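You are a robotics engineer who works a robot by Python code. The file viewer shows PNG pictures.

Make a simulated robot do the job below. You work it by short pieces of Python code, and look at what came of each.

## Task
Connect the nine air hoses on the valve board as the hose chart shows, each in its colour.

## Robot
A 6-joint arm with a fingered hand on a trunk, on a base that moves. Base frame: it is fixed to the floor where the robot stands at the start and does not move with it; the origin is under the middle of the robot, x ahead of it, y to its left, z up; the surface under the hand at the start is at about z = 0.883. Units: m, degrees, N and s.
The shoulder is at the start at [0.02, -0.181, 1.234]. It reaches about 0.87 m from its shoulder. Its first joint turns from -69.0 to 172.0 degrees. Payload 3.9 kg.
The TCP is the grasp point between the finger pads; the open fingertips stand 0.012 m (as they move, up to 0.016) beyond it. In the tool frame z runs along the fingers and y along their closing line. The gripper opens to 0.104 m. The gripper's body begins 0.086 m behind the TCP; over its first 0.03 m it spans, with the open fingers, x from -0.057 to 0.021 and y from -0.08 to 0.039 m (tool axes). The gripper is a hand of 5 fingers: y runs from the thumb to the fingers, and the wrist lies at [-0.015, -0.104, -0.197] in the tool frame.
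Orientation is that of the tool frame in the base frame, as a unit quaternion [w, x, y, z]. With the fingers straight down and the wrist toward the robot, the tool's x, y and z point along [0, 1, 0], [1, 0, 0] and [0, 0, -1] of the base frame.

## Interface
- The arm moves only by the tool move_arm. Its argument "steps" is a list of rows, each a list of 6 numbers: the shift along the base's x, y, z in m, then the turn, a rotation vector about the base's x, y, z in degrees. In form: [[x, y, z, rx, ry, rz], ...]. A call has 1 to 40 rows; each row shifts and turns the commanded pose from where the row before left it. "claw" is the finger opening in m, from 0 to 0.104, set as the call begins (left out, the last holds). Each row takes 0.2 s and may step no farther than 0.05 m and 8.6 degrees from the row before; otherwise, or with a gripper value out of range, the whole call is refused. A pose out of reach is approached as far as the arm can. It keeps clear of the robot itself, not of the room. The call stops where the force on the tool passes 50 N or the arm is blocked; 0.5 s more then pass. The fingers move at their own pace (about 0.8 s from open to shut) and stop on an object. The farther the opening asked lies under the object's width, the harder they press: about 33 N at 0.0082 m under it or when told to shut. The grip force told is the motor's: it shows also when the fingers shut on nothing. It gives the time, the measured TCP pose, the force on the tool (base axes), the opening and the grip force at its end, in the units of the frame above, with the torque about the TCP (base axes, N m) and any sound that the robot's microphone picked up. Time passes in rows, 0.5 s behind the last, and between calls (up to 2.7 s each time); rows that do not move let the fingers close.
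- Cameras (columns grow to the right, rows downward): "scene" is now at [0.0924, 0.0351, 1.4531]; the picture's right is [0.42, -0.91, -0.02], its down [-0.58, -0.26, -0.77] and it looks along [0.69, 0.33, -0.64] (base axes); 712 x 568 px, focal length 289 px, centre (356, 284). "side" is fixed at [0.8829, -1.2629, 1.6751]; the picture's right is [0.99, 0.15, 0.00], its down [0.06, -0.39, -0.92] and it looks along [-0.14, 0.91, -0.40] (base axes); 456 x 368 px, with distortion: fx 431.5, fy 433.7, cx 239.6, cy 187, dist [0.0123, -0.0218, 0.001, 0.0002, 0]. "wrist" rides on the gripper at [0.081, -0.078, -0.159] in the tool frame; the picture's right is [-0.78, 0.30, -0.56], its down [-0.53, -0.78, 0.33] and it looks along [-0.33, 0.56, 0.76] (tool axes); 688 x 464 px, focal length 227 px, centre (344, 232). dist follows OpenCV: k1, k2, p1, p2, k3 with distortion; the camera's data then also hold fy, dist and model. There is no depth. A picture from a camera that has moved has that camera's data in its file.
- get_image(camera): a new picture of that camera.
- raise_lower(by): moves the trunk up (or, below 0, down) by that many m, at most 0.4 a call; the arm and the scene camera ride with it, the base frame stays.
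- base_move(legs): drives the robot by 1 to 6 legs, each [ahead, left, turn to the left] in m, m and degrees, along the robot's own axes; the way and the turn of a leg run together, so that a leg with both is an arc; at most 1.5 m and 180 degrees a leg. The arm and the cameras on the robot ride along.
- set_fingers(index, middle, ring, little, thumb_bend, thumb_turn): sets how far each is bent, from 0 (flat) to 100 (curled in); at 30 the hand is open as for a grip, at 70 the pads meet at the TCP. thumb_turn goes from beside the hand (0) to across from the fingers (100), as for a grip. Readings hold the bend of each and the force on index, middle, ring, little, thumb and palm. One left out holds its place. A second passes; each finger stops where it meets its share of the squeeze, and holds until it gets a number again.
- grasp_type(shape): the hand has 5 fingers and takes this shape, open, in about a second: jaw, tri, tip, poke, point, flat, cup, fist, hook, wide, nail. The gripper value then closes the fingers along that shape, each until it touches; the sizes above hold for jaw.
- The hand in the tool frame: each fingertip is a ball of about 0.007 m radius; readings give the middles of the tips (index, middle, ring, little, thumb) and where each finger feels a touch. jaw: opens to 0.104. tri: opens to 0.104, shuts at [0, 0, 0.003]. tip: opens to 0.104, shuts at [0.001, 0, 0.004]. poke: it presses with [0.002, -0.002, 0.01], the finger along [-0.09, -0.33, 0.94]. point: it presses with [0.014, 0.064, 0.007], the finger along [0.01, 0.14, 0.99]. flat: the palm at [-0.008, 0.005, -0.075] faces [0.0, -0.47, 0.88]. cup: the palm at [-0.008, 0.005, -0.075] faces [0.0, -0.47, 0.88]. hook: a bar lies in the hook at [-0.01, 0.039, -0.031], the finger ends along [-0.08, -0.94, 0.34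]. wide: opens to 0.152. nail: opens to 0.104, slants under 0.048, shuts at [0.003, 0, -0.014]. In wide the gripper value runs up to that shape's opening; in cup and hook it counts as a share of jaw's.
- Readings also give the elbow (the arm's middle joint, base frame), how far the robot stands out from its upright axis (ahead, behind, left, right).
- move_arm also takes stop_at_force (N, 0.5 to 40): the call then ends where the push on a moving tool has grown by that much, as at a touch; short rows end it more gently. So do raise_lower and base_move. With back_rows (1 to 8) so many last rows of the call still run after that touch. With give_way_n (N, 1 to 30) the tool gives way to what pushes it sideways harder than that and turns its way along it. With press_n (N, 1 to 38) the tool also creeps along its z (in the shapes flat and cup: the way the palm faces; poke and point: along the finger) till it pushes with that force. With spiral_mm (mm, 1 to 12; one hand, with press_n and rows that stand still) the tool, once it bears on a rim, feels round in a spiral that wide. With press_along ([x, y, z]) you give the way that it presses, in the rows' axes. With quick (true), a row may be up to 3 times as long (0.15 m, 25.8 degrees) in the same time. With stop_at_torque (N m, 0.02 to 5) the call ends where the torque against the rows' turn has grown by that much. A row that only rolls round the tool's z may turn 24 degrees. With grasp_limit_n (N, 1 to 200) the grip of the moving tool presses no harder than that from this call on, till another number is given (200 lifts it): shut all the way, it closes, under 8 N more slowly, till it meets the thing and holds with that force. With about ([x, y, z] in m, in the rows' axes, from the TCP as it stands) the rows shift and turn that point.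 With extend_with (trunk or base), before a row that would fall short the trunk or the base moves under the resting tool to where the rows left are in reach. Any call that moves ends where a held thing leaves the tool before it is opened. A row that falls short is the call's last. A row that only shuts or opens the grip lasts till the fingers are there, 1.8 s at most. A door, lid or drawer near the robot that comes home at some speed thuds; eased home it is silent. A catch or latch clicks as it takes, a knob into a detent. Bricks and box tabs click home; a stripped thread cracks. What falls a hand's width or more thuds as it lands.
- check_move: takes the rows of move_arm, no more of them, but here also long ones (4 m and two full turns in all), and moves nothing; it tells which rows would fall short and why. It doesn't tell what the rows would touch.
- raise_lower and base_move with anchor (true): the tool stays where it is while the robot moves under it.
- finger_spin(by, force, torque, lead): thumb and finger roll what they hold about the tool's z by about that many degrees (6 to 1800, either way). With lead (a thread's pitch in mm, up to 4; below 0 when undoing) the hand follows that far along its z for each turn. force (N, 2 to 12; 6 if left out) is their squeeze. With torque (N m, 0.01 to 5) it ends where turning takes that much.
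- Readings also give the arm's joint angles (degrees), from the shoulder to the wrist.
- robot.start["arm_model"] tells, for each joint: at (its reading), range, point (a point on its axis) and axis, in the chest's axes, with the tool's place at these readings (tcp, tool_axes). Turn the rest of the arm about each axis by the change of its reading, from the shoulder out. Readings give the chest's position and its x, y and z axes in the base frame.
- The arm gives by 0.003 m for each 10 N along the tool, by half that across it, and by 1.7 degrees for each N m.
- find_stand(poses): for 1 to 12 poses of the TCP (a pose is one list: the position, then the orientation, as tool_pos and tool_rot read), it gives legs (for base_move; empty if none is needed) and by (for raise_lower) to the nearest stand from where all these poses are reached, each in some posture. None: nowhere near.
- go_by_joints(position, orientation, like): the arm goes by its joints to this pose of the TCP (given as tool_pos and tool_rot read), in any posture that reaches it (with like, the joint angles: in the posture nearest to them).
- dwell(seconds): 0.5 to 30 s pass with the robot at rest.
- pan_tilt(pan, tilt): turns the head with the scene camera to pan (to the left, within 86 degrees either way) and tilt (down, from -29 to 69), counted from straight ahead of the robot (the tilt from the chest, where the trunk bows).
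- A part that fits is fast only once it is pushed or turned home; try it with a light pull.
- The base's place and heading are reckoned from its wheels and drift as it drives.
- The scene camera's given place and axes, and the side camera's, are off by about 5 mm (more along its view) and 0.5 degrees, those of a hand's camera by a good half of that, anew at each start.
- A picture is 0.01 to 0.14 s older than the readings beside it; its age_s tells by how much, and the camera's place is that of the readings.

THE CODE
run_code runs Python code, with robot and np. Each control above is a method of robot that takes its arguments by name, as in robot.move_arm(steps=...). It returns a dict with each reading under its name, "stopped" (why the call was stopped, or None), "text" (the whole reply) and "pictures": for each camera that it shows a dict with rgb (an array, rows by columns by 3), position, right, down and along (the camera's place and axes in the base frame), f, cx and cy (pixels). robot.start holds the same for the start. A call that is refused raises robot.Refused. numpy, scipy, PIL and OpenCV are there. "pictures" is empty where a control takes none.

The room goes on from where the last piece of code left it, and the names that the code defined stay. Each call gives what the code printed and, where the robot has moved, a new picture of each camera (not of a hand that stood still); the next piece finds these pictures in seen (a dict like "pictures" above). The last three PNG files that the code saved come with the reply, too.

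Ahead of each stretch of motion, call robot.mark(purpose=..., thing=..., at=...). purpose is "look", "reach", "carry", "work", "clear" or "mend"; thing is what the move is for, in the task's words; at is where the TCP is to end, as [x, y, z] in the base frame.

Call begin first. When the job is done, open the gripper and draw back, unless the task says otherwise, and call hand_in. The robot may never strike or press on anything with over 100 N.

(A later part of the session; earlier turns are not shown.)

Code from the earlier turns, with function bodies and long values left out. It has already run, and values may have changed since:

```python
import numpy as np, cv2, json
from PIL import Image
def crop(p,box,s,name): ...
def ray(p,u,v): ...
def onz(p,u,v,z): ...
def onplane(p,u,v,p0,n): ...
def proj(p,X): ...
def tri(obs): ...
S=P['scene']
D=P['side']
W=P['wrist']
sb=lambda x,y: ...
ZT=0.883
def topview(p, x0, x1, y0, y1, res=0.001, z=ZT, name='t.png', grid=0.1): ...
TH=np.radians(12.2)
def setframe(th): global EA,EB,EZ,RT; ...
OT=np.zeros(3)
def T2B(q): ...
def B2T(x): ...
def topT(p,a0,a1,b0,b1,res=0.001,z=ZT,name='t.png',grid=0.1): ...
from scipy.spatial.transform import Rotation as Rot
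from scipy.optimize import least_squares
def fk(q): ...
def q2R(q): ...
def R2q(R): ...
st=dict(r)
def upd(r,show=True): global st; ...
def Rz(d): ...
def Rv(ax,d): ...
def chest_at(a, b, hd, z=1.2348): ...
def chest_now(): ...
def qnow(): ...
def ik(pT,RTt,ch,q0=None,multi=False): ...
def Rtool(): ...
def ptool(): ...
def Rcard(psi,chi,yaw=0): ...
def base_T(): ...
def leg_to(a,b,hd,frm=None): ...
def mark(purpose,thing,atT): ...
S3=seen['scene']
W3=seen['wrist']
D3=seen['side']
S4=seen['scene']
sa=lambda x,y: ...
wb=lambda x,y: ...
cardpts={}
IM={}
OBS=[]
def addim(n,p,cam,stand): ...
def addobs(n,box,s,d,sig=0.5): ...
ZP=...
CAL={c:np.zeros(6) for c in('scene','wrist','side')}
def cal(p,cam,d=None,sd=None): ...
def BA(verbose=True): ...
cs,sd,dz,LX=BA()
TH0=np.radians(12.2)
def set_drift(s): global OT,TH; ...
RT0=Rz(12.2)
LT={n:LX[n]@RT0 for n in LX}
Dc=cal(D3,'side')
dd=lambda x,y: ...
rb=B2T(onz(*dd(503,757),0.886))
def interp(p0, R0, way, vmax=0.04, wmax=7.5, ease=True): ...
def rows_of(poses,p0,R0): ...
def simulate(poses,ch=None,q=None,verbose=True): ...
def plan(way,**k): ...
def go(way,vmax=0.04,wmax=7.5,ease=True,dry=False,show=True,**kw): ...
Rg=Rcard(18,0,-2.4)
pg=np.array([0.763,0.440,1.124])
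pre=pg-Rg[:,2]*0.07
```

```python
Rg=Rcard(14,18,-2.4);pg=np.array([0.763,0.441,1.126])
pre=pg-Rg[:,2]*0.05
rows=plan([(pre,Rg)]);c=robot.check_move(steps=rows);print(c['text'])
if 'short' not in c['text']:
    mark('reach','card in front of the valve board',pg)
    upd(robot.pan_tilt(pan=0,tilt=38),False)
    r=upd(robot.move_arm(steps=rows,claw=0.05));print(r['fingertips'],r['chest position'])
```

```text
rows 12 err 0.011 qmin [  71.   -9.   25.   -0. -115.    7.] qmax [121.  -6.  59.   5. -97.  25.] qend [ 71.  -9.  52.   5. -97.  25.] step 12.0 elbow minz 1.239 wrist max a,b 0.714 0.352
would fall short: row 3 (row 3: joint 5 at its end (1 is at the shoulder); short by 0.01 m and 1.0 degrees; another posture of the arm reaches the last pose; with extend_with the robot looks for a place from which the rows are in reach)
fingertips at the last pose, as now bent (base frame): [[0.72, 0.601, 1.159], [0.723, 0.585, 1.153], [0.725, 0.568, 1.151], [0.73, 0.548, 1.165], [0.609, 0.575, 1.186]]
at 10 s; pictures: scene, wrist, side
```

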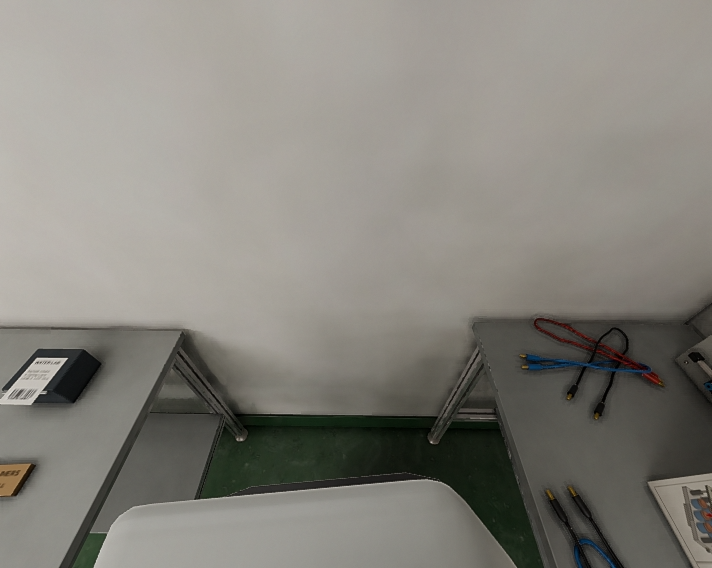

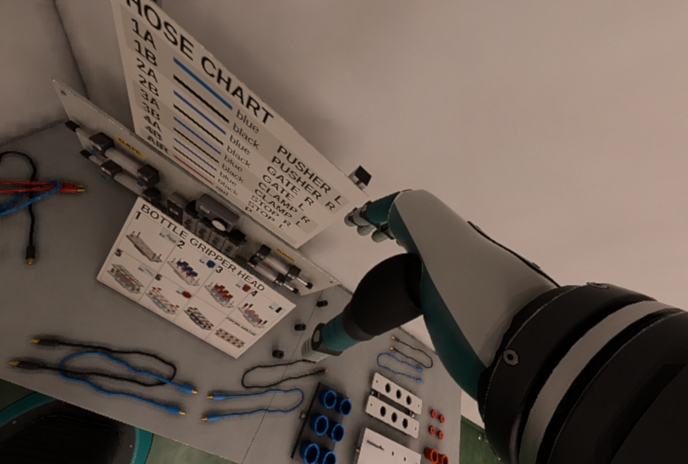

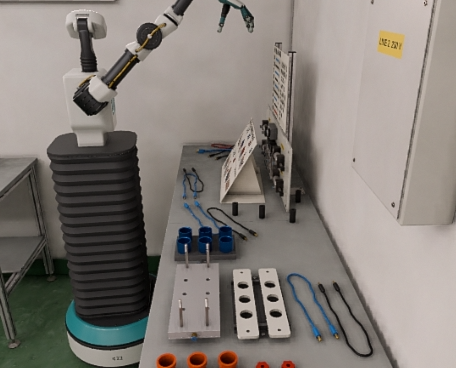

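```python
def jpath(p1,R1,q1=None,ch=None,n=8):
    ch=ch or chest_now();q0=qnow();cp,C=ch
    q1,e,_=ik(p1,R1,ch,q0 if q1 is None else q1)
    if e>0.002: print('jpath ik err',e)
    def F(q):
        p,R,_=fk(q);return C@p+cp,C@R
    pa,Ra=F(q0);dp=ptool()-pa;dR=Rot.from_matrix(Rtool()@Ra.T).as_rotvec();way=[]
    for k in range(1,n+1):
        s=k/n;p,R=F(q0+(q1-q0)*s);way.append((p+dp*(1-s),Rot.from_rotvec(dR*(1-s)).as_matrix()@R))
    way[-1]=(np.array(p1,float),R1);return way
def ok(rows):
    c=robot.check_move(steps=rows[:40]);t=c['text']
    if 'short' in t: print(t);return False
    return True
way=jpath(pre,Rg);print(np.array([w[0] for w in way]))
rows=plan(way)
if ok(rows):
    mark('reach','card in front of the valve board',pg)
    upd(robot.pan_tilt(pan=0,tilt=38),False)
    r=upd(robot.move_arm(steps=rows,claw=0.05));print(r['fingertips'],r['chest position'],pre)
```

```text
jpath ik err 0.12538031305749472
[[0.7141 0.3511 1.5207]
 [0.7373 0.3629 1.4756]
 [0.7565 0.3745 1.4284]
 [0.7717 0.3858 1.3794]
 [0.7828 0.3968 1.3292]
 [0.7896 0.4074 1.2779]
 [0.7921 0.4176 1.226 ]
 [0.7738 0.4251 1.1721]]
rows 13 err 0.125 qmin [  96.   -8.    2.    1. -101.    6.] qmax [128.  -6.  11.  10. -76.  22.] qend [ 96.  -8.   2.  10. -76.  22.] step 3.0 elbow minz 1.38 wrist max a,b 0.75 0.356
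t 16.0 stop None T [0.7713 0.4264 1.1759] F [ 0.4555  0.2061 -1.2   ] M [ 0.0662 -0.0249  0.02  ] gap 0.0499 gf 0.0 ff [0.0, 0.0, 0.0, 0.0, 0.0, 0.0] q [70.9, -9.9, 0.0, 54.4, 3.8, -98.1, 25.4]
{"joints allow a turn about the tool's z of": [40.0, -60.0]}
[[0.006, 0.0321, 0.0046], [-0.0111, 0.0317, 0.0036], [-0.0269, 0.033, 0.0002], [-0.0431, 0.0356, -0.0122], [0.0003, -0.0326, 0.0034]] [-0.0252, 0.456, 1.3164] [0.7738 0.4251 1.1721]
at 16 s; pictures: scene, wrist, side
```

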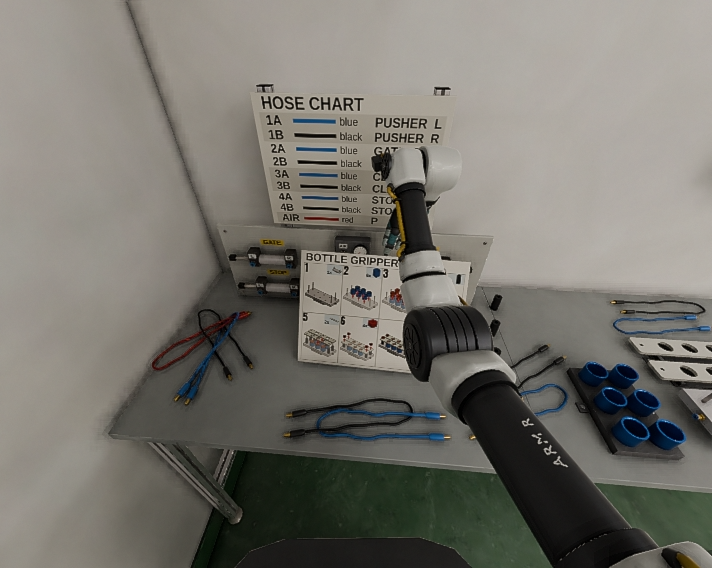

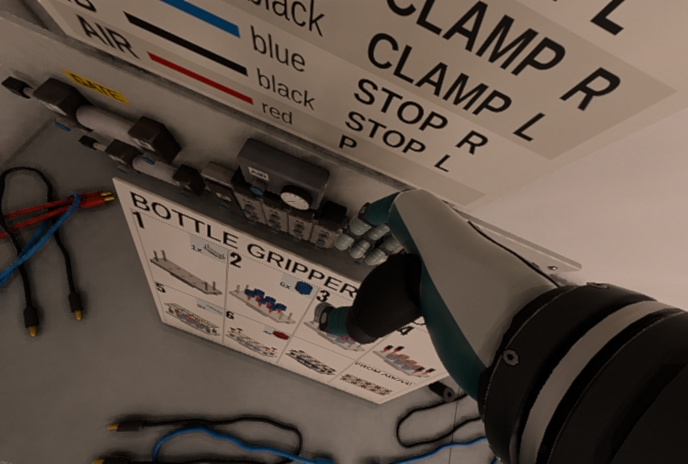

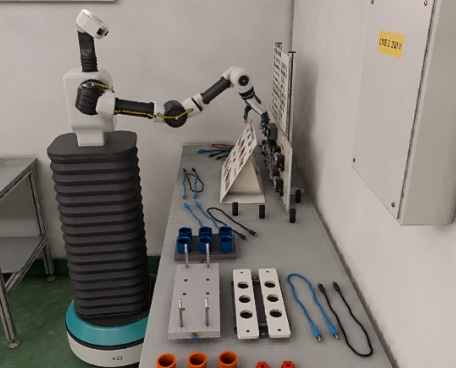

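```python
_ik=ik
def ik(pT,RTt,ch,q0=None,multi=False):
    if q0 is not None and not multi:
        q0=np.array(q0,float);q0[2]=max(q0[2],25)
    return _ik(pT,RTt,ch,q0,multi)
def view(p,box,s,name,pts=None,cam=None,gain=1.0,ticks=True,lines=None):
    rgb=p['rgb']
    if gain!=1: rgb=(255*np.clip(rgb/255.*gain,0,1)**0.85).astype(np.uint8)
    box=[int(v) for v in box]
    im=Image.fromarray(rgb).crop(box);im=np.array(im.resize((int(round(im.width*s)),int(round(im.height*s))),Image.BICUBIC))
    if pts is not None:
        for X in pts:
            u=(proj(p,T2B(X))-box[:2])*s;cv2.drawMarker(im,(int(u[0]),int(u[1])),(0,255,0),cv2.MARKER_CROSS,9,1)
    if lines is not None:
        for A,B in lines:
            u=(proj(p,T2B(A))-box[:2])*s;v=(proj(p,T2B(B))-box[:2])*s;cv2.line(im,(int(u[0]),int(u[1])),(int(v[0]),int(v[1])),(255,0,255),1)
    if name: Image.fromarray(im).save(name)
    return im
def pic(c): return cal(seen[c],c)
def tips(): return ptool()+np.array(st['fingertips'])@Rtool().T
W5=pic('wrist');S5=pic('scene');W5r=seen['wrist']
view(W5,(90,120,450,420),3.5,'a.png',pts=list(tips())+[LT[k] for k in('cTL','cTR','cBL','cBR')],gain=1.6,lines=[(LT['cTL'],LT['cTR'])])
print(tips())
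```

```text
[[0.8022 0.432  1.1657]
 [0.8    0.4155 1.1616]
 [0.8001 0.3994 1.1597]
 [0.8033 0.38   1.1657]
 [0.739  0.4292 1.1807]]
at 16 s; pictures: a.png
```

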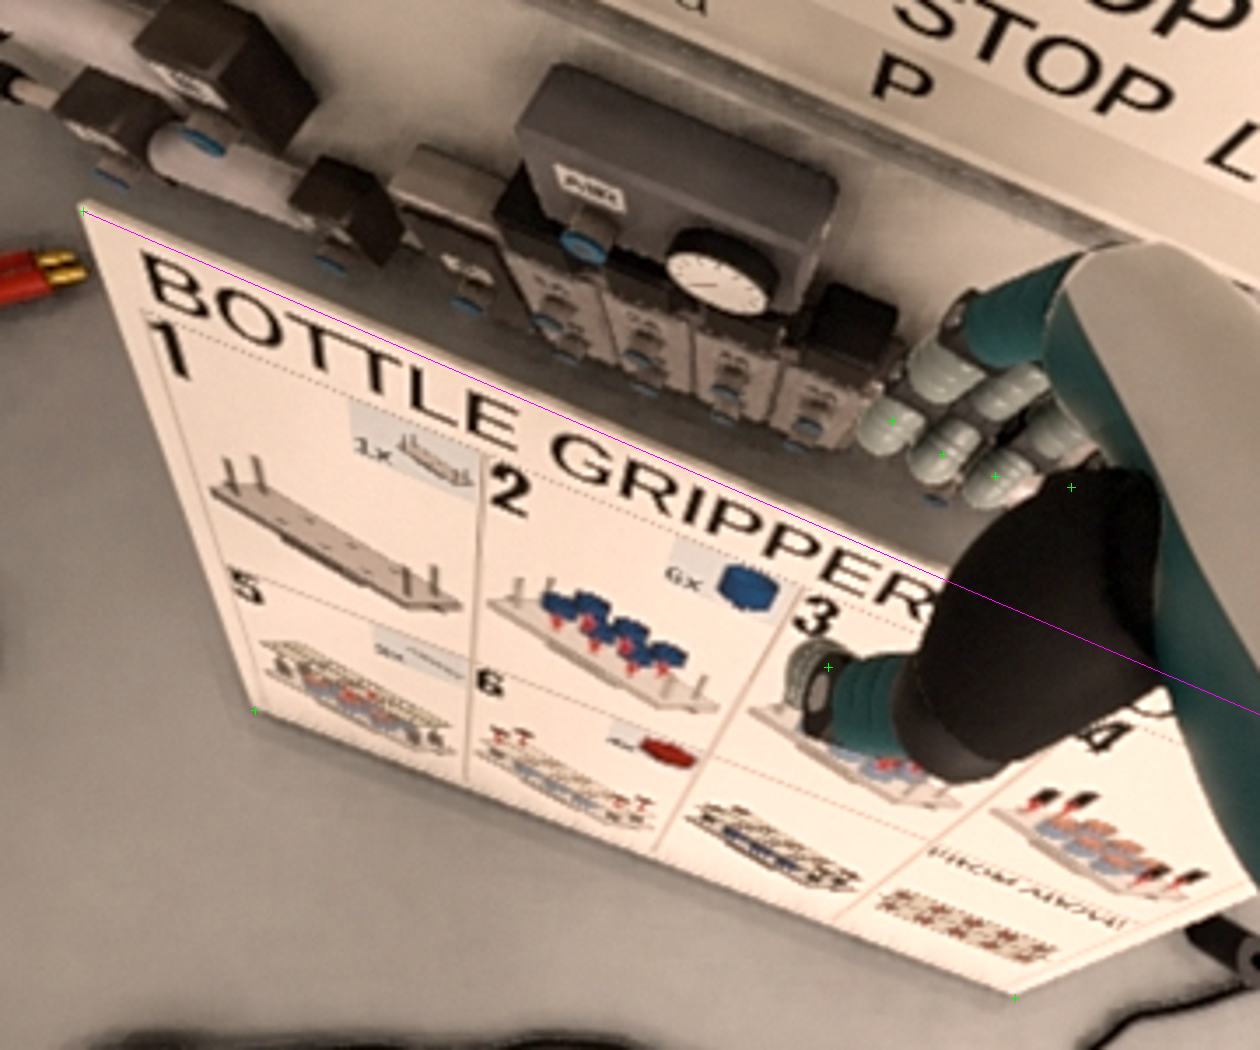

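```python
pg=np.array([0.7645,0.441,1.126])
r=go([(pg,Rg)],vmax=0.025)
Z=[0.]*6
r=upd(robot.move_arm(steps=[Z]*2,claw=0.0));print(r['fingertips'],r['bend']);print(r['text'])
W6=pic('wrist') if False else cal(r['pictures']['wrist'],'wrist')
view(W6,(90,120,450,420),3,'a.png',pts=list(tips())+[LT[k] for k in('cTL','cTR','cBL','cBR')],gain=1.6)
```

```text
rows 4 err 0.0 qmin [ 65. -11.  54.   2. -97.  25.] qmax [ 70. -10.  57.   4. -94.  25.] qend [ 65. -11.  57.   2. -94.  25.] step 2.0 elbow minz 1.203 wrist max a,b 0.71 0.368
t 17.2 stop None T [0.7639 0.4411 1.1242] F [-0.4555 -0.2061 -0.2   ] M [-0.0076  0.0119  0.02  ] gap 0.0499 gf 0.1 ff [0.0, 0.0, 0.1, 0.0, 0.1, 0.1] q [64.5, -11.7, 0.0, 57.3, 2.0, -94.8, 24.8]
{"joints allow a turn about the tool's z of": [40.0, -60.0]}
t 20.0 stop None T [0.7641 0.4413 1.1238] F [-0.9111 -0.4123  0.4   ] M [ 0.1432 -0.0011  0.06  ] gap 0.0 gf 33.3 ff [15.6, 10.0, 3.7, 1.3, 29.9, 0.1] q [64.5, -11.6, 0.0, 57.2, 2.3, -94.7, 24.8]
{'mean force': [0.08, -0.04, -0.17], 'touch': [[0.0071, 0.002, 0.003], [-0.0078, -0.0007, 0.0028], [-0.0265, -0.003, -0.0012], [-0.0425, -0.0029, -0.0138], [0.0007, -0.0018, 0.0029]], "joints allow a turn about the tool's z of": [40.0, -60.0]}
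[[0.0059, 0.0061, 0.004], [-0.0079, 0.0042, 0.0045], [-0.0278, 0.002, -0.0004], [-0.0431, 0.002, -0.0119], [0.0011, -0.0067, 0.0019]] [70.0, 71.0, 71.0, 72.0, 69.0, 100.0]
time_s: 20.0
tool_pos: [0.6558, 0.5981, 1.1238]
tool_rot: [-0.198, 0.641, 0.742, 0.006]
wrist_force: [-0.8, -0.6, 0.4]
mean force: [0.08, -0.04, -0.17]
torque: [0.14, 0.03, 0.06]
finger_gap: 0.0
grip_force: 33.3
shape: jaw
bend: [70.0, 71.0, 71.0, 72.0, 69.0, 100.0]
finger forces: [15.6, 10.0, 3.7, 1.3, 29.9, 0.1]
fingertips: [[0.0059, 0.0061, 0.004], [-0.0079, 0.0042, 0.0045], [-0.0278, 0.002, -0.0004], [-0.0431, 0.002, -0.0119], [0.0011, -0.0067, 0.0019]]
touch: [[0.0071, 0.002, 0.003], [-0.0078, -0.0007, 0.0028], [-0.0265, -0.003, -0.0012], [-0.0425, -0.0029, -0.0138], [0.0007, -0.0018, 0.0029]]
joint angles: [64.5, -11.6, 0.0, 57.2, 2.3, -94.7, 24.8]
elbow: [0.3335, 0.4518, 1.2009]
joints allow a turn about the tool's z of: [40.0, -60.0]
trunk travel left (down, up): [-0.419, 0.038]
robot x, y, heading: [-0.005, 0.4662, 17.2]
stands out: [0.725, 0.284, 0.284, 0.285]
chest position: [-0.0251, 0.456, 1.3164]
chest axes: [[0.9541, 0.2994, -0.0068], [-0.2994, 0.9541, 0.0015], [0.007, 0.0006, 1.0]]
head pan, tilt: [-0.1, 38.1]
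Traceback (most recent call last):
  File "code18", line 6, in <module>
    W6=pic('wrist') if False else cal(r['pictures']['wrist'],'wrist')
                                      ~~~~~~~~~~~~~^^^^^^^^^
KeyError: 'wrist'
at 20 s; pictures: scene, wrist, side
```

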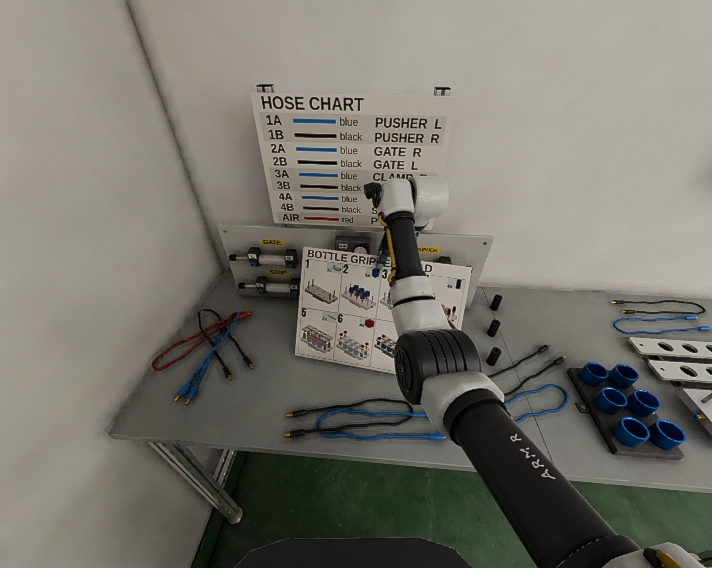

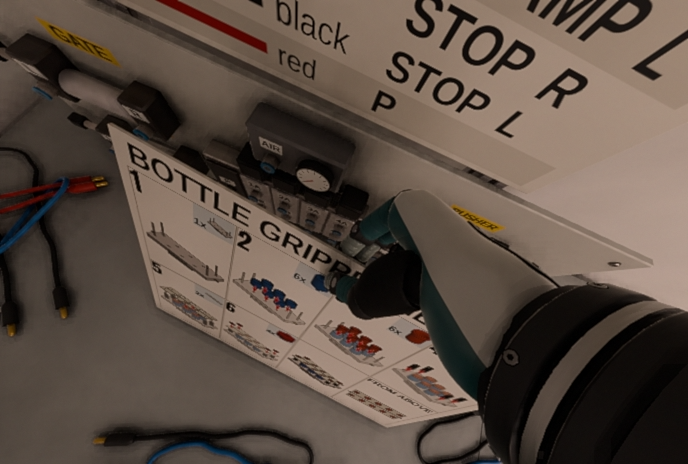

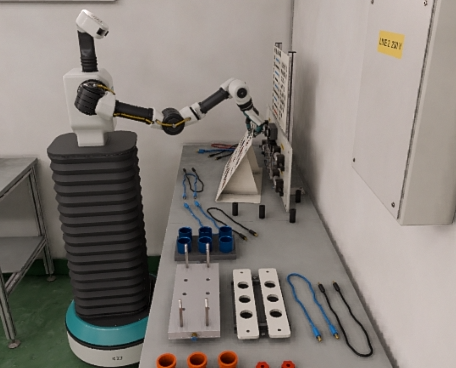

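```python
mark('carry','card in front of the valve board',[-0.55,0.6,1.07])
R=Rtool()
r=go([([0.737,0.441,1.140],R),([0.710,0.441,1.153],R),([0.695,0.441,1.225],R)],vmax=0.02)
print(r['fingertips'])
```

```text
rows 9 err 0.029 qmin [  59.  -15.   59.   -1. -115.   25.] qmax [ 65. -12.  78.   2. -96.  26.] qend [  65.  -15.   78.   -0. -115.   26.] step 6.0 elbow minz 1.175 wrist max a,b 0.7 0.369
t 22.1 stop None T [0.6981 0.4406 1.2144] F [ 0.4122  0.0109 -2.4   ] M [ 0.026  -0.0672  0.03  ] gap 0.0 gf 32.2 ff [18.2, 8.7, 2.7, 0.0, 28.6, 0.1] q [64.3, -15.0, 0.0, 78.1, -0.7, -115.3, 26.3]
{'touch': [[0.0075, 0.0022, 0.0031], [-0.0119, -0.0021, 0.0027], [-0.0257, -0.0045, -0.001], None, [-0.0001, -0.0031, 0.0024]], 'out of reach, approached as far as the arm can': 'row 8 (row 8: joint 5 at its end (1 is at the shoulder); short by 0.006 m and 0.0 degrees)', "joints allow a turn about the tool's z of": [0.0, -100.0]}
[[0.0059, 0.0061, 0.004], [-0.013, 0.002, 0.0032], [-0.027, -0.0012, -0.0007], [-0.042, 0.0011, -0.013], [0.0011, -0.0073, 0.0014]]
at 22 s; pictures: scene, wrist, side
```

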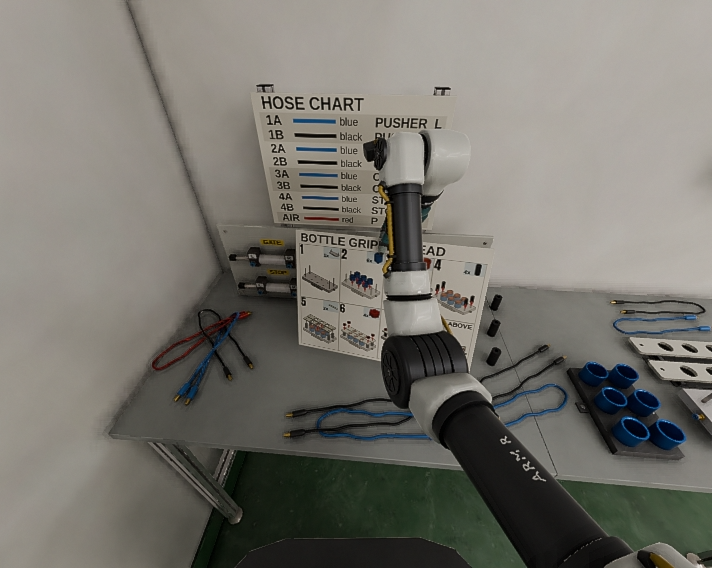

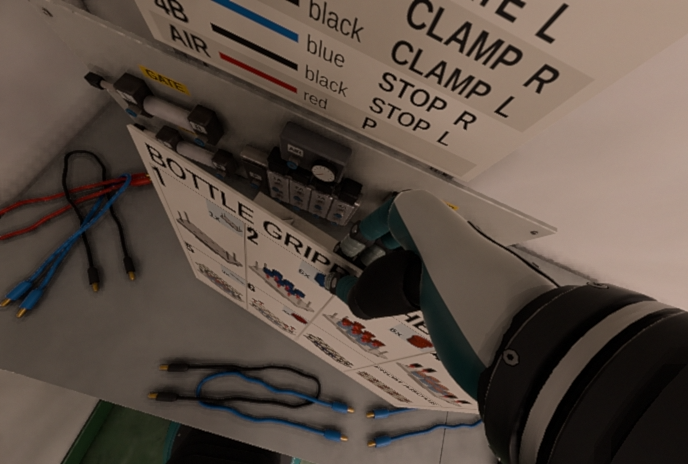

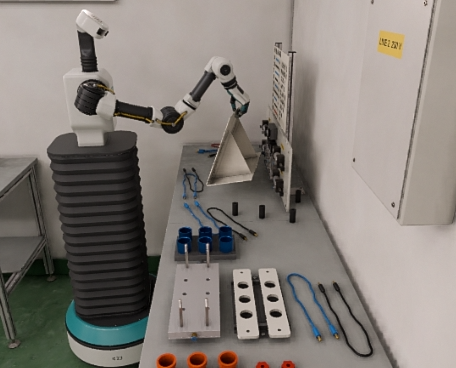

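```python
W6=pic('wrist');S6=pic('scene')
X,e=tri([(S6,299,345),(W6,197,277)]);print('BL',B2T(X),e)
X,e=tri([(S6,297,230),(W6,127,125)]);print('TL',B2T(X),e)
X,e=tri([(S6,491,249),(W6,127,125)])
mark('look','way to the table behind',ptool())
r=upd(robot.pan_tilt(pan=-80,tilt=30),False)
```

```text
BL [0.6443 0.6436 0.9356] [0.0007, 0.0007]
TL [0.7438 0.6378 1.2234] [0.0021, 0.0021]
at 24 s; pictures: scene, wrist, side
```

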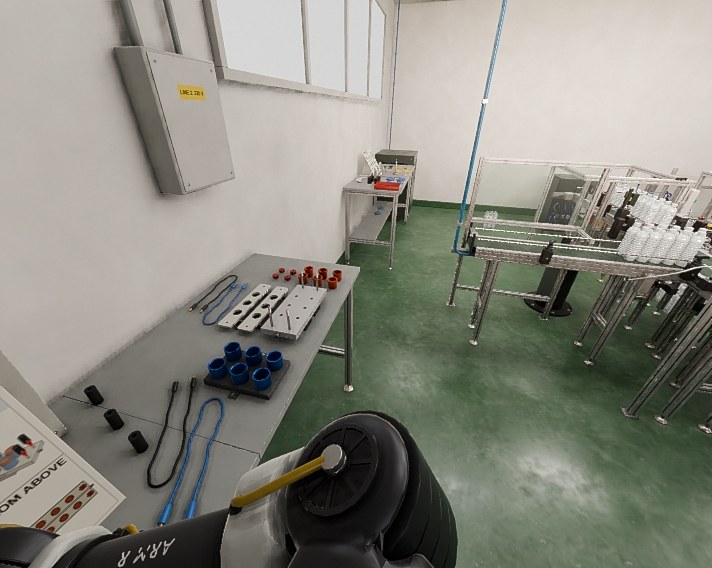

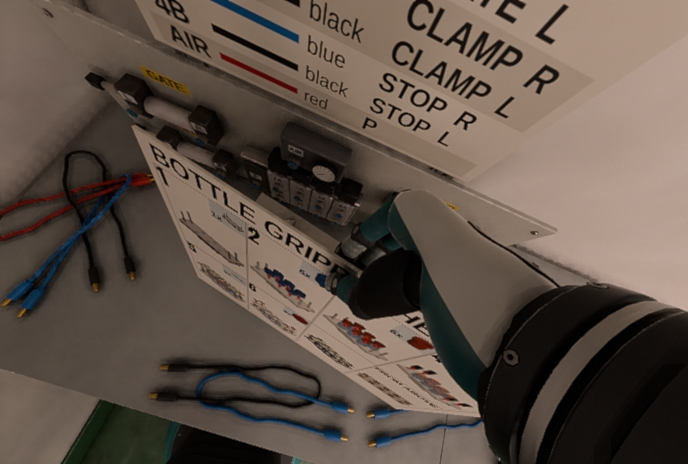

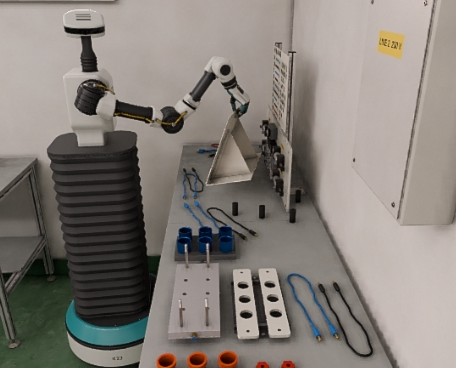

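```python
mark('carry','card in front of the valve board',[-0.55,0.6,1.07])
upd(robot.raise_lower(by=0.028))
l1=leg_to(-0.04,0.46,-3);l2=leg_to(0.0,0.50,-135,frm=(-0.04,0.46,-3));print(l1,l2)
r=upd(robot.base_move(legs=[l1,l2]));print(base_T())
r=upd(robot.pan_tilt(pan=-50,tilt=45),False)
```

```text
t 25.1 stop None T [0.7    0.4401 1.2434] F [-1.334 -0.933 -3.3  ] M [ 0.0358 -0.0694 -0.02  ] gap 0.0 gf 33.4 ff [19.2, 10.7, 3.0, 0.0, 32.3, 0.1] q [64.8, -14.9, 0.0, 77.2, -0.6, -115.1, 26.5]
{'touch': [[0.007, 0.0017, 0.0027], [-0.0071, -0.0011, 0.0042], [-0.0258, -0.0046, 0.0], None, [-0.0005, -0.003, 0.0026]]}
[-0.13043855383124325, 0.006129893744495312, -7.678294071579257] [-0.029012117633194286, 0.06516228309298937, -132.0]
t 31.7 stop None T [-0.4625  0.1155  1.2428] F [-0.705   0.0541 -2.7   ] M [-0.0813 -0.0434 -0.01  ] gap 0.0 gf 32.6 ff [18.1, 8.1, 4.1, 0.0, 29.4, 0.1] q [64.9, -14.9, 0.0, 77.2, -0.6, -115.2, 26.5]
{'touch': [[0.0063, 0.0007, 0.0033], [-0.0095, -0.0015, 0.003], [-0.0276, -0.0036, 0.0006], None, [-0.0005, -0.003, 0.002]]}
(np.float64(0.005407058797899544), np.float64(0.4996587339614301), np.float64(-134.62170592842074))
at 33 s; pictures: scene, wrist, side
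```

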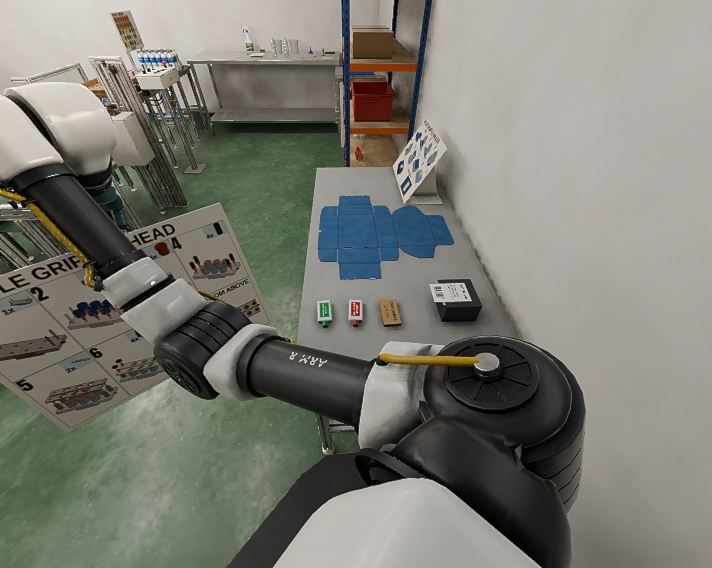

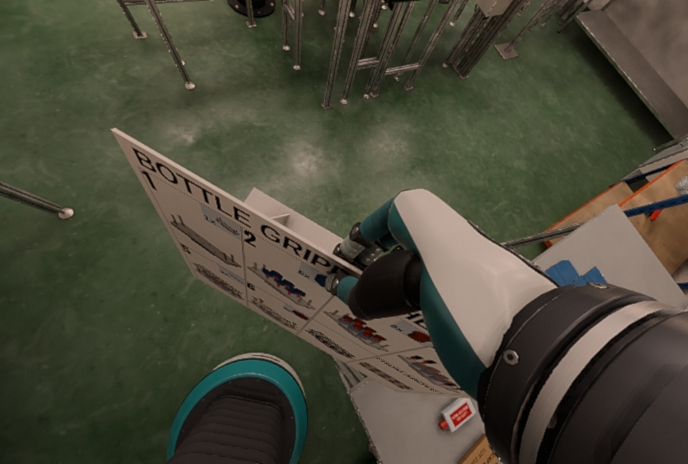

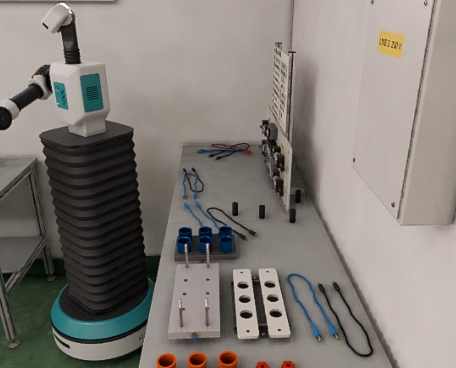

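```python
S7=pic('scene');W7=pic('wrist')
topT(S7,-1.4,-0.2,0.2,1.15,0.001,z=0.815,name='t.png');
view(W7,(80,100,520,464),3,'a.png',gain=1.6);view(S7,(0,180,330,460),3.5,'b.png');
```

```text
at 33 s; pictures: t.png, a.png, b.png
```

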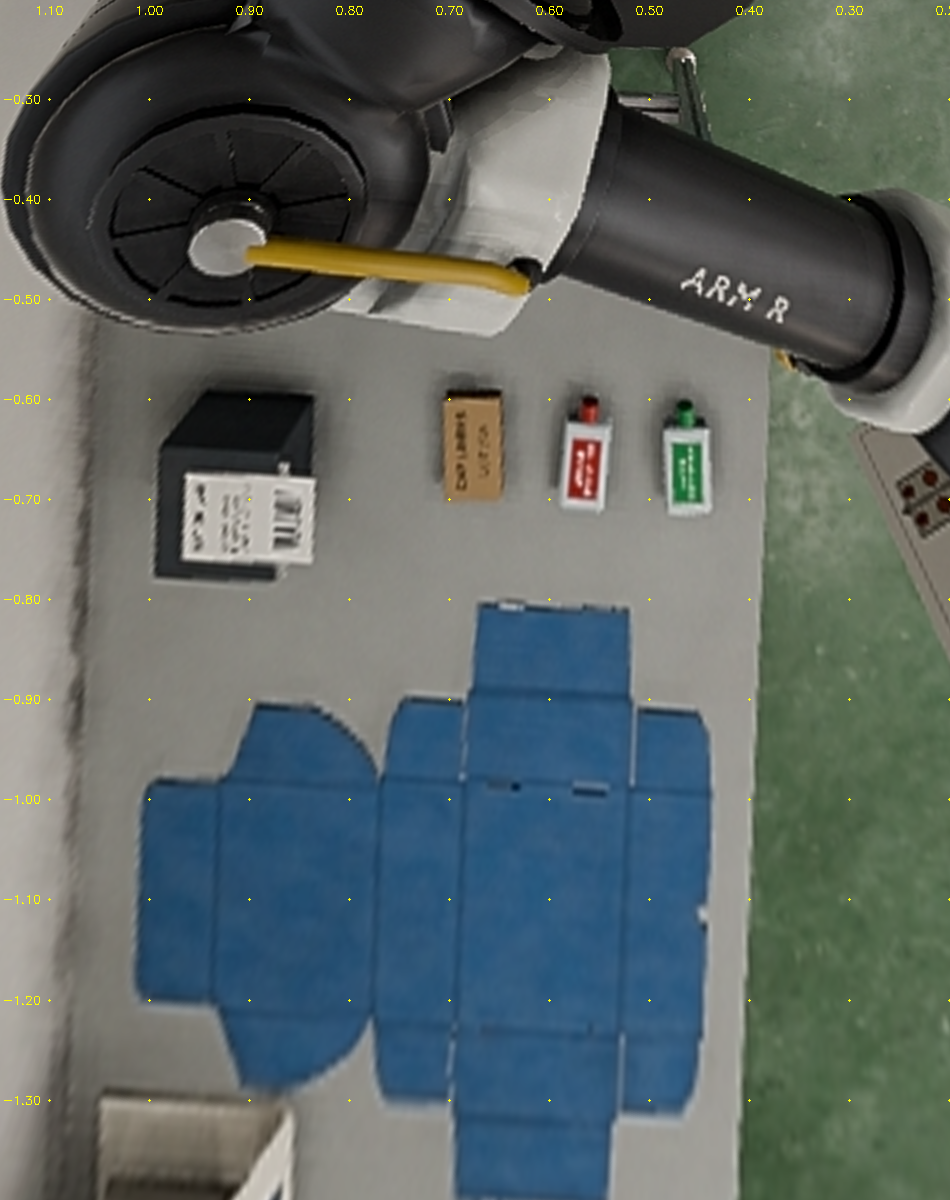

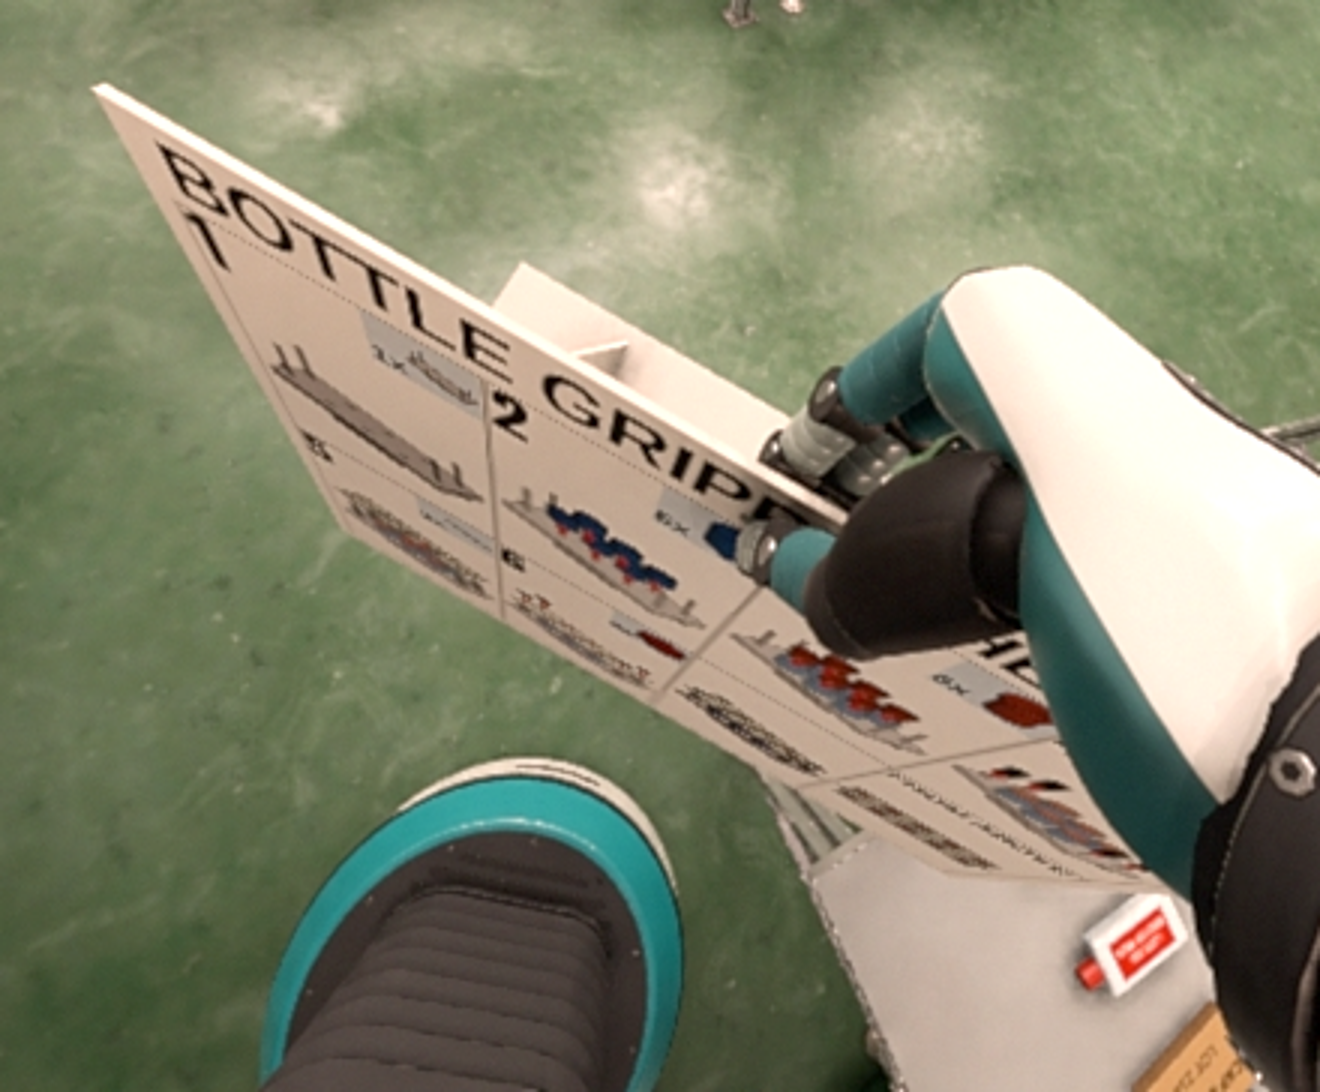

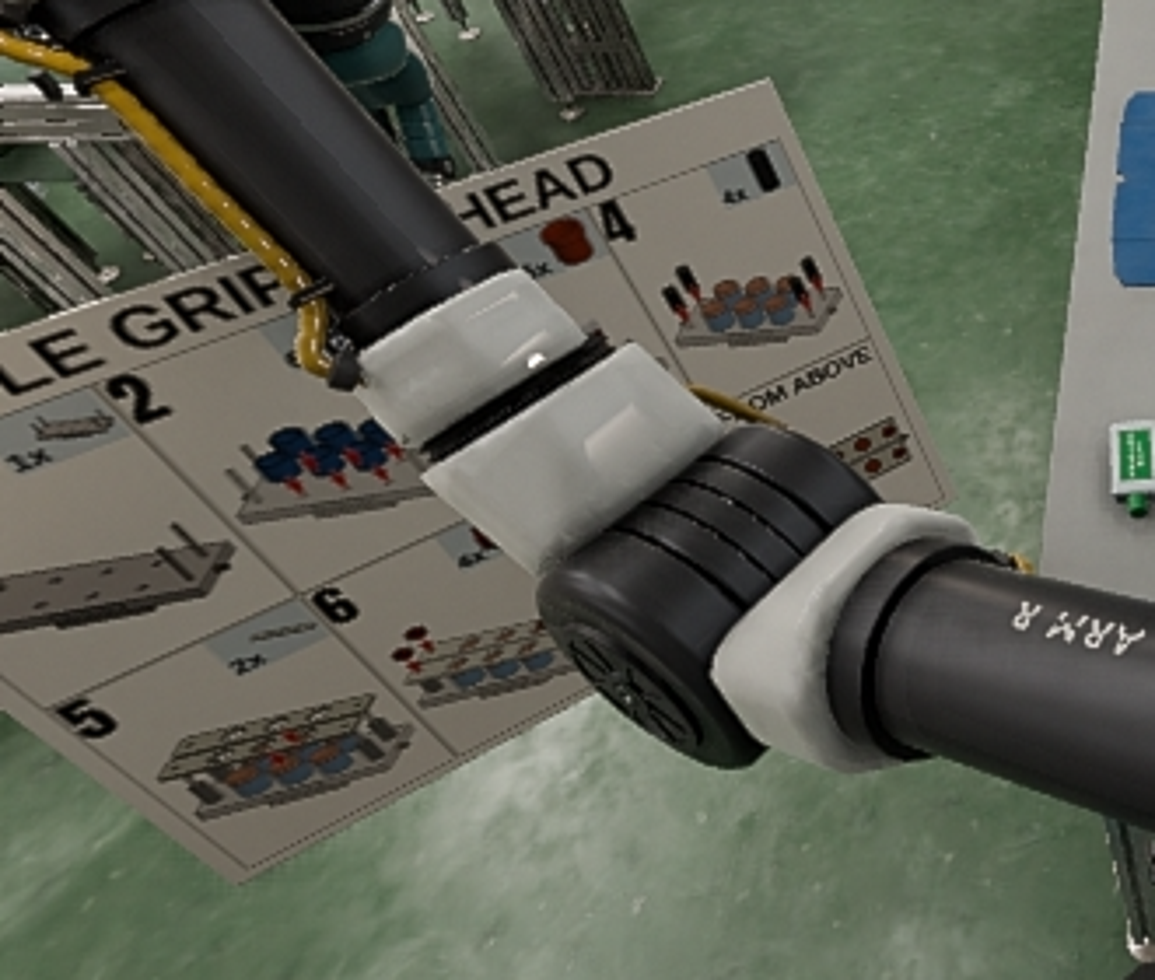

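```python
CM=dict(BL=(0,0.21,0.003),BR=(0,-0.21,0.003),TL=(0.1515,0.21,0.261),TR=(0.1515,-0.21,0.261),KL=(0.188,0.21,0.003),KR=(0.188,-0.21,0.003))
def cardfit(obs,p0,R0):
    def f(x):
        R=Rot.from_rotvec(x[3:]).as_matrix()@R0
        return np.ravel([proj(p,T2B(x[:3]+R@np.array(CM[k])))-np.array([u,v]) for p,k,u,v in obs])
    o=least_squares(f,np.r_[p0,0,0,0]);print('res',o.fun.round(1))
    return o.x[:3],Rot.from_rotvec(o.x[3:]).as_matrix()@R0
w=lambda k,x,y:(W7,k,80+x/3,100+y/3);s=lambda k,x,y:(S7,k,x/3.5,180+y/3.5)
pc,Rc=cardfit([w('TL',93,89),w('BL',346,533),w('BR',948,876),w('KL',522,264),s('TR',770,78),s('BL',239,884),s('BR',958,503)],ptool()-[0,0,.27],Rz(-145))
print(pc,Rot.from_matrix(Rc).as_euler('ZYX',degrees=True),'grip in card',Rc.T@(ptool()-pc))
for uv in [(807,872),(900,1085),(868,838),(1085,980),(1215,1003)]: print(B2T(onz(W7,80+uv[0]/3,100+uv[1]/3,0.815)))
print(B2T(tri([(W7,80+1088/3,100+975/3),(S7,355.5,322.5)])[0]))
Rrel=Rc.T@Rtool();prel=Rc.T@(ptool()-pc)
for a,b,hd in [(0.02,0.5,-165),(0.05,0.5,-175),(0.05,0.55,-180),(0.08,0.52,-175)]:
    for tilt in (-10,0):
        Rc2=Rz(180)@Rv([0,1,0],tilt);pc2=np.array([-0.395,0.63,0.815])
        q,e,pts=ik(pc2+Rc2@prel,Rc2@Rrel,chest_at(a,b,hd,1.345),qnow());print(a,b,hd,tilt,q.round(),round(e,3),pc2+Rc2@prel)
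```

```text
res [ 0.3  0.5 -0.9 -1.9 -0.7  0.8 -1.9  0.6 -0.1  0.2  0.2 -1.2  0.3 -2. ]
[-0.3963  0.1723  0.9758] [-148.4114  -13.265    -1.9603] grip in card [0.145  0.0057 0.2405]
[-0.4398  0.372   0.815 ]
[-0.4296  0.535   0.815 ]
[-0.4953  0.3801  0.815 ]
[-0.5992  0.5734  0.815 ]
[-0.691   0.6586  0.815 ]
[-0.5994  0.5612  0.8307]
0.02 0.5 -165 -10 [  26.   24.  117.   41. -111.   36.] 0.0 [-0.496   0.6243  1.077 ]
0.02 0.5 -165 0 [  37.   19.   95.   37. -114.   29.] 0.0 [-0.54    0.6243  1.0555]
0.05 0.5 -175 -10 [  39.    3.   98.   22. -113.   18.] 0.0 [-0.496   0.6243  1.077 ]
0.05 0.5 -175 0 [  51.    3.   73.   22. -109.   15.] 0.0 [-0.54    0.6243  1.0555]
0.05 0.55 -180 -10 [  43.  -13.   91.    8. -111.   12.] 0.0 [-0.496   0.6243  1.077 ]
0.05 0.55 -180 0 [  54.   -9.   65.   13. -105.   14.] 0.0 [-0.54    0.6243  1.0555]
0.08 0.52 -175 -10 [  44.   -0.   89.   18. -109.   16.] 0.0 [-0.496   0.6243  1.077 ]
0.08 0.52 -175 0 [  57.    1.   60.   19. -103.   14.] 0.0 [-0.54    0.6243  1.0555]
at 33 s; pictures: none, as the robot has not moved
```

```python
upd(robot.pan_tilt(pan=-12,tilt=45),False)
r=upd(robot.base_move(legs=[leg_to(0.055,0.52,-173)]));print(base_T())
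Rc2=Rz(180)@Rv([0,1,0],-11);pc2=np.array([-0.392,0.62,0.845])
r=go([(pc2+Rc2@prel,Rc2@Rrel)],vmax=0.03)
```

```text
t 36.8 stop None T [-0.5515  0.4984  1.2421] F [ 0.0759 -0.1193 -2.4   ] M [-0.039   0.0087 -0.01  ] gap 0.0 gf 33.1 ff [18.4, 9.1, 3.8, 0.0, 30.3, 0.0] q [64.9, -14.9, 0.0, 77.1, -0.5, -115.1, 26.6]
{'touch': [[0.0054, 0.0008, 0.0028], [-0.0079, -0.0004, 0.0041], [-0.0272, -0.0047, 0.0002], None, [-0.0012, -0.0027, 0.002]]}
(np.float64(0.055895343674396164), np.float64(0.5180498483982913), np.float64(-172.02170592842074))
rows 8 err 0.06 qmin [  39.  -14.   78.    0. -115.   21.] qmax [  63.    3.  102.   21. -115.   26.] qend [  39.    3.  102.   21. -115.   22.] step 5.0 elbow minz 1.103 wrist max a,b -0.448 0.706
t 37.5 stop None T [-0.5488  0.5037  1.2352] F [-0.9003  0.0975 -3.    ] M [-0.0304  0.0477 -0.01  ] gap 0.0 gf 32.8 ff [18.4, 9.5, 4.0, 0.0, 30.4, 0.0] q [63.4, -14.3, 0.0, 78.8, 0.0, -115.4, 25.8]
{'touch': [[0.006, 0.0012, 0.003], [-0.0069, -0.0007, 0.0044], [-0.0268, -0.0057, -0.0002], None, [0.0001, -0.0031, 0.002]], 'out of reach, approached as far as the arm can': 'row 2 (row 2: joint 5 at its end (1 is at the shoulder); short by 0.028 m and 1.0 degrees)', "joints allow a turn about the tool's z of": [0.0, -100.0]}
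at 38 s; pictures: scene, wrist, side
```

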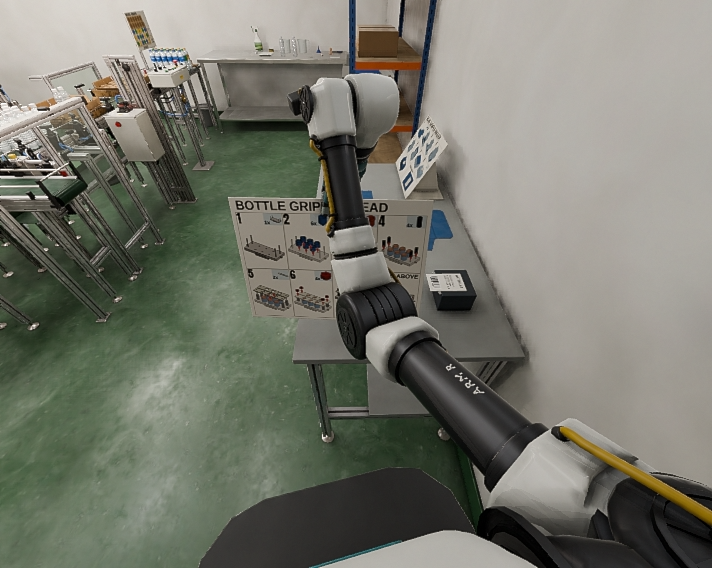

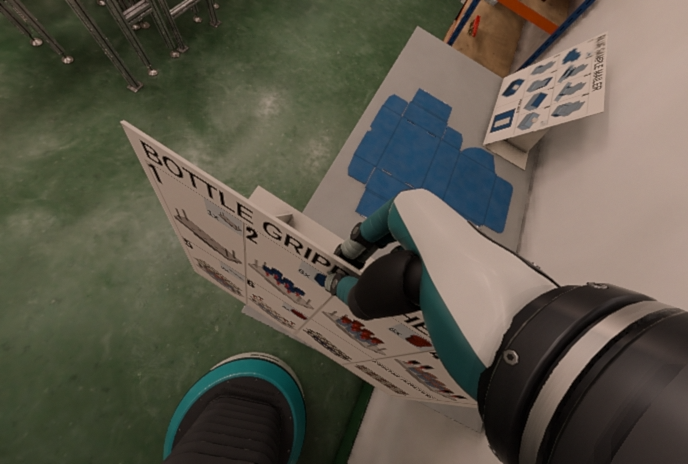

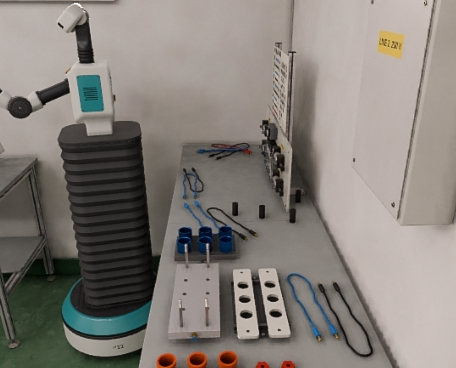

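```python
S8=pic('scene');W8=pic('wrist')
for uv in [(293,361),(524,357),(440,310),(469,310)]: print(B2T(onz(S8,*uv,0.815)))
print(B2T(tri([(S8,293,361),(W8,240,311)])[0]))
pc,Rc=cardfit([(W8,'TL',121,123),(W8,'BL',193,272),(W8,'BR',395,395),(W8,'KL',259,186),(S8,'TL',229,197),(S8,'TR',433,200),(S8,'BL',253,317)],ptool()-[0,0,.27],Rz(180))
print(pc,Rot.from_matrix(Rc).as_euler('ZYX',degrees=True),'grip in card',Rc.T@(ptool()-pc))
Rrel=Rc.T@Rtool();prel=Rc.T@(ptool()-pc)
def go(way,vmax=0.04,wmax=7.5,ease=True,dry=False,show=True,force=False,**kw):
    poses=interp(ptool(),Rtool(),way,vmax=vmax,wmax=wmax,ease=ease);Q,E=simulate(poses,verbose=show or dry);rows=rows_of(poses,ptool(),Rtool())
    good=ok(rows)
    if dry: return good
    if not good and not force: raise RuntimeError('not moved')
    while len(rows)>40:
        r=upd(robot.move_arm(steps=rows[:40],**kw),show);rows=rows[40:]
        if r['stopped']: return r
    return upd(robot.move_arm(steps=rows,**kw),show)
def cardpose(a,b,z,tilt,yaw=180):
    R=Rz(yaw)@Rv([0,1,0],tilt);return (np.array([a,b,z])+R@prel,R@Rrel)
for b in (0.58,0.6):
  print(go([(ptool()+[-0.003,0.02,-0.06],Rtool()),cardpose(-0.41,b-0.02,0.865,-13,183),cardpose(-0.392,b,0.835,-12)],vmax=0.03,dry=True))
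```

```text
[-0.4377  0.3844  0.815 ]
[-0.4051  1.049   0.815 ]
[-0.5922  0.8534  0.815 ]
[-0.5858  0.9494  0.815 ]
[-0.4414  0.3797  0.8088]
res [ 0.3  0.2  2.7  0.2 -1.2  0.5 -3.   0.6 -0.5 -0.8  0.4 -0.6 -0.2 -1.7]
[-0.4626  0.509   0.969 ] [172.9729 -13.0636  -1.2851] grip in card [0.1428 0.0104 0.2404]
rows 8 err 0.021 qmin [  38.  -13.   79.    1. -115.   16.] qmax [  62.   -6.  101.   11. -111.   25.] qend [  38.   -6.  101.   11. -115.   17.] step 6.0 elbow minz 1.102 wrist max a,b -0.441 0.658
would fall short: row 6 (row 6: joint 5 at its end (1 is at the shoulder); short by 0.027 m and 2.0 degrees; another posture of the arm reaches the last pose; with extend_with the robot looks for a place from which the rows are in reach)
fingertips at the last pose, as now bent (base frame): [[-0.589, 0.448, 1.099], [-0.59, 0.46, 1.094], [-0.594, 0.48, 1.093], [-0.604, 0.495, 1.099], [-0.58, 0.457, 1.101]]
False
rows 8 err 0.035 qmin [  38.  -13.   79.    1. -115.   17.] qmax [  62.   -2.  102.   16. -112.   25.] qend [  38.   -2.  102.   16. -115.   18.] step 6.0 elbow minz 1.098 wrist max a,b -0.44 0.678
would fall short: row 5, 6 (row 5: joint 5 at its end (1 is at the shoulder); short by 0.011 m and 1.0 degrees; another posture of the arm reaches the last pose; with extend_with the robot looks for a place from which the rows are in reach)
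fingertips at the last pose, as now bent (base frame): [[-0.593, 0.468, 1.099], [-0.594, 0.48, 1.094], [-0.598, 0.499, 1.093], [-0.609, 0.515, 1.099], [-0.584, 0.477, 1.101]]
False
at 38 s; pictures: scene, wrist, side
```

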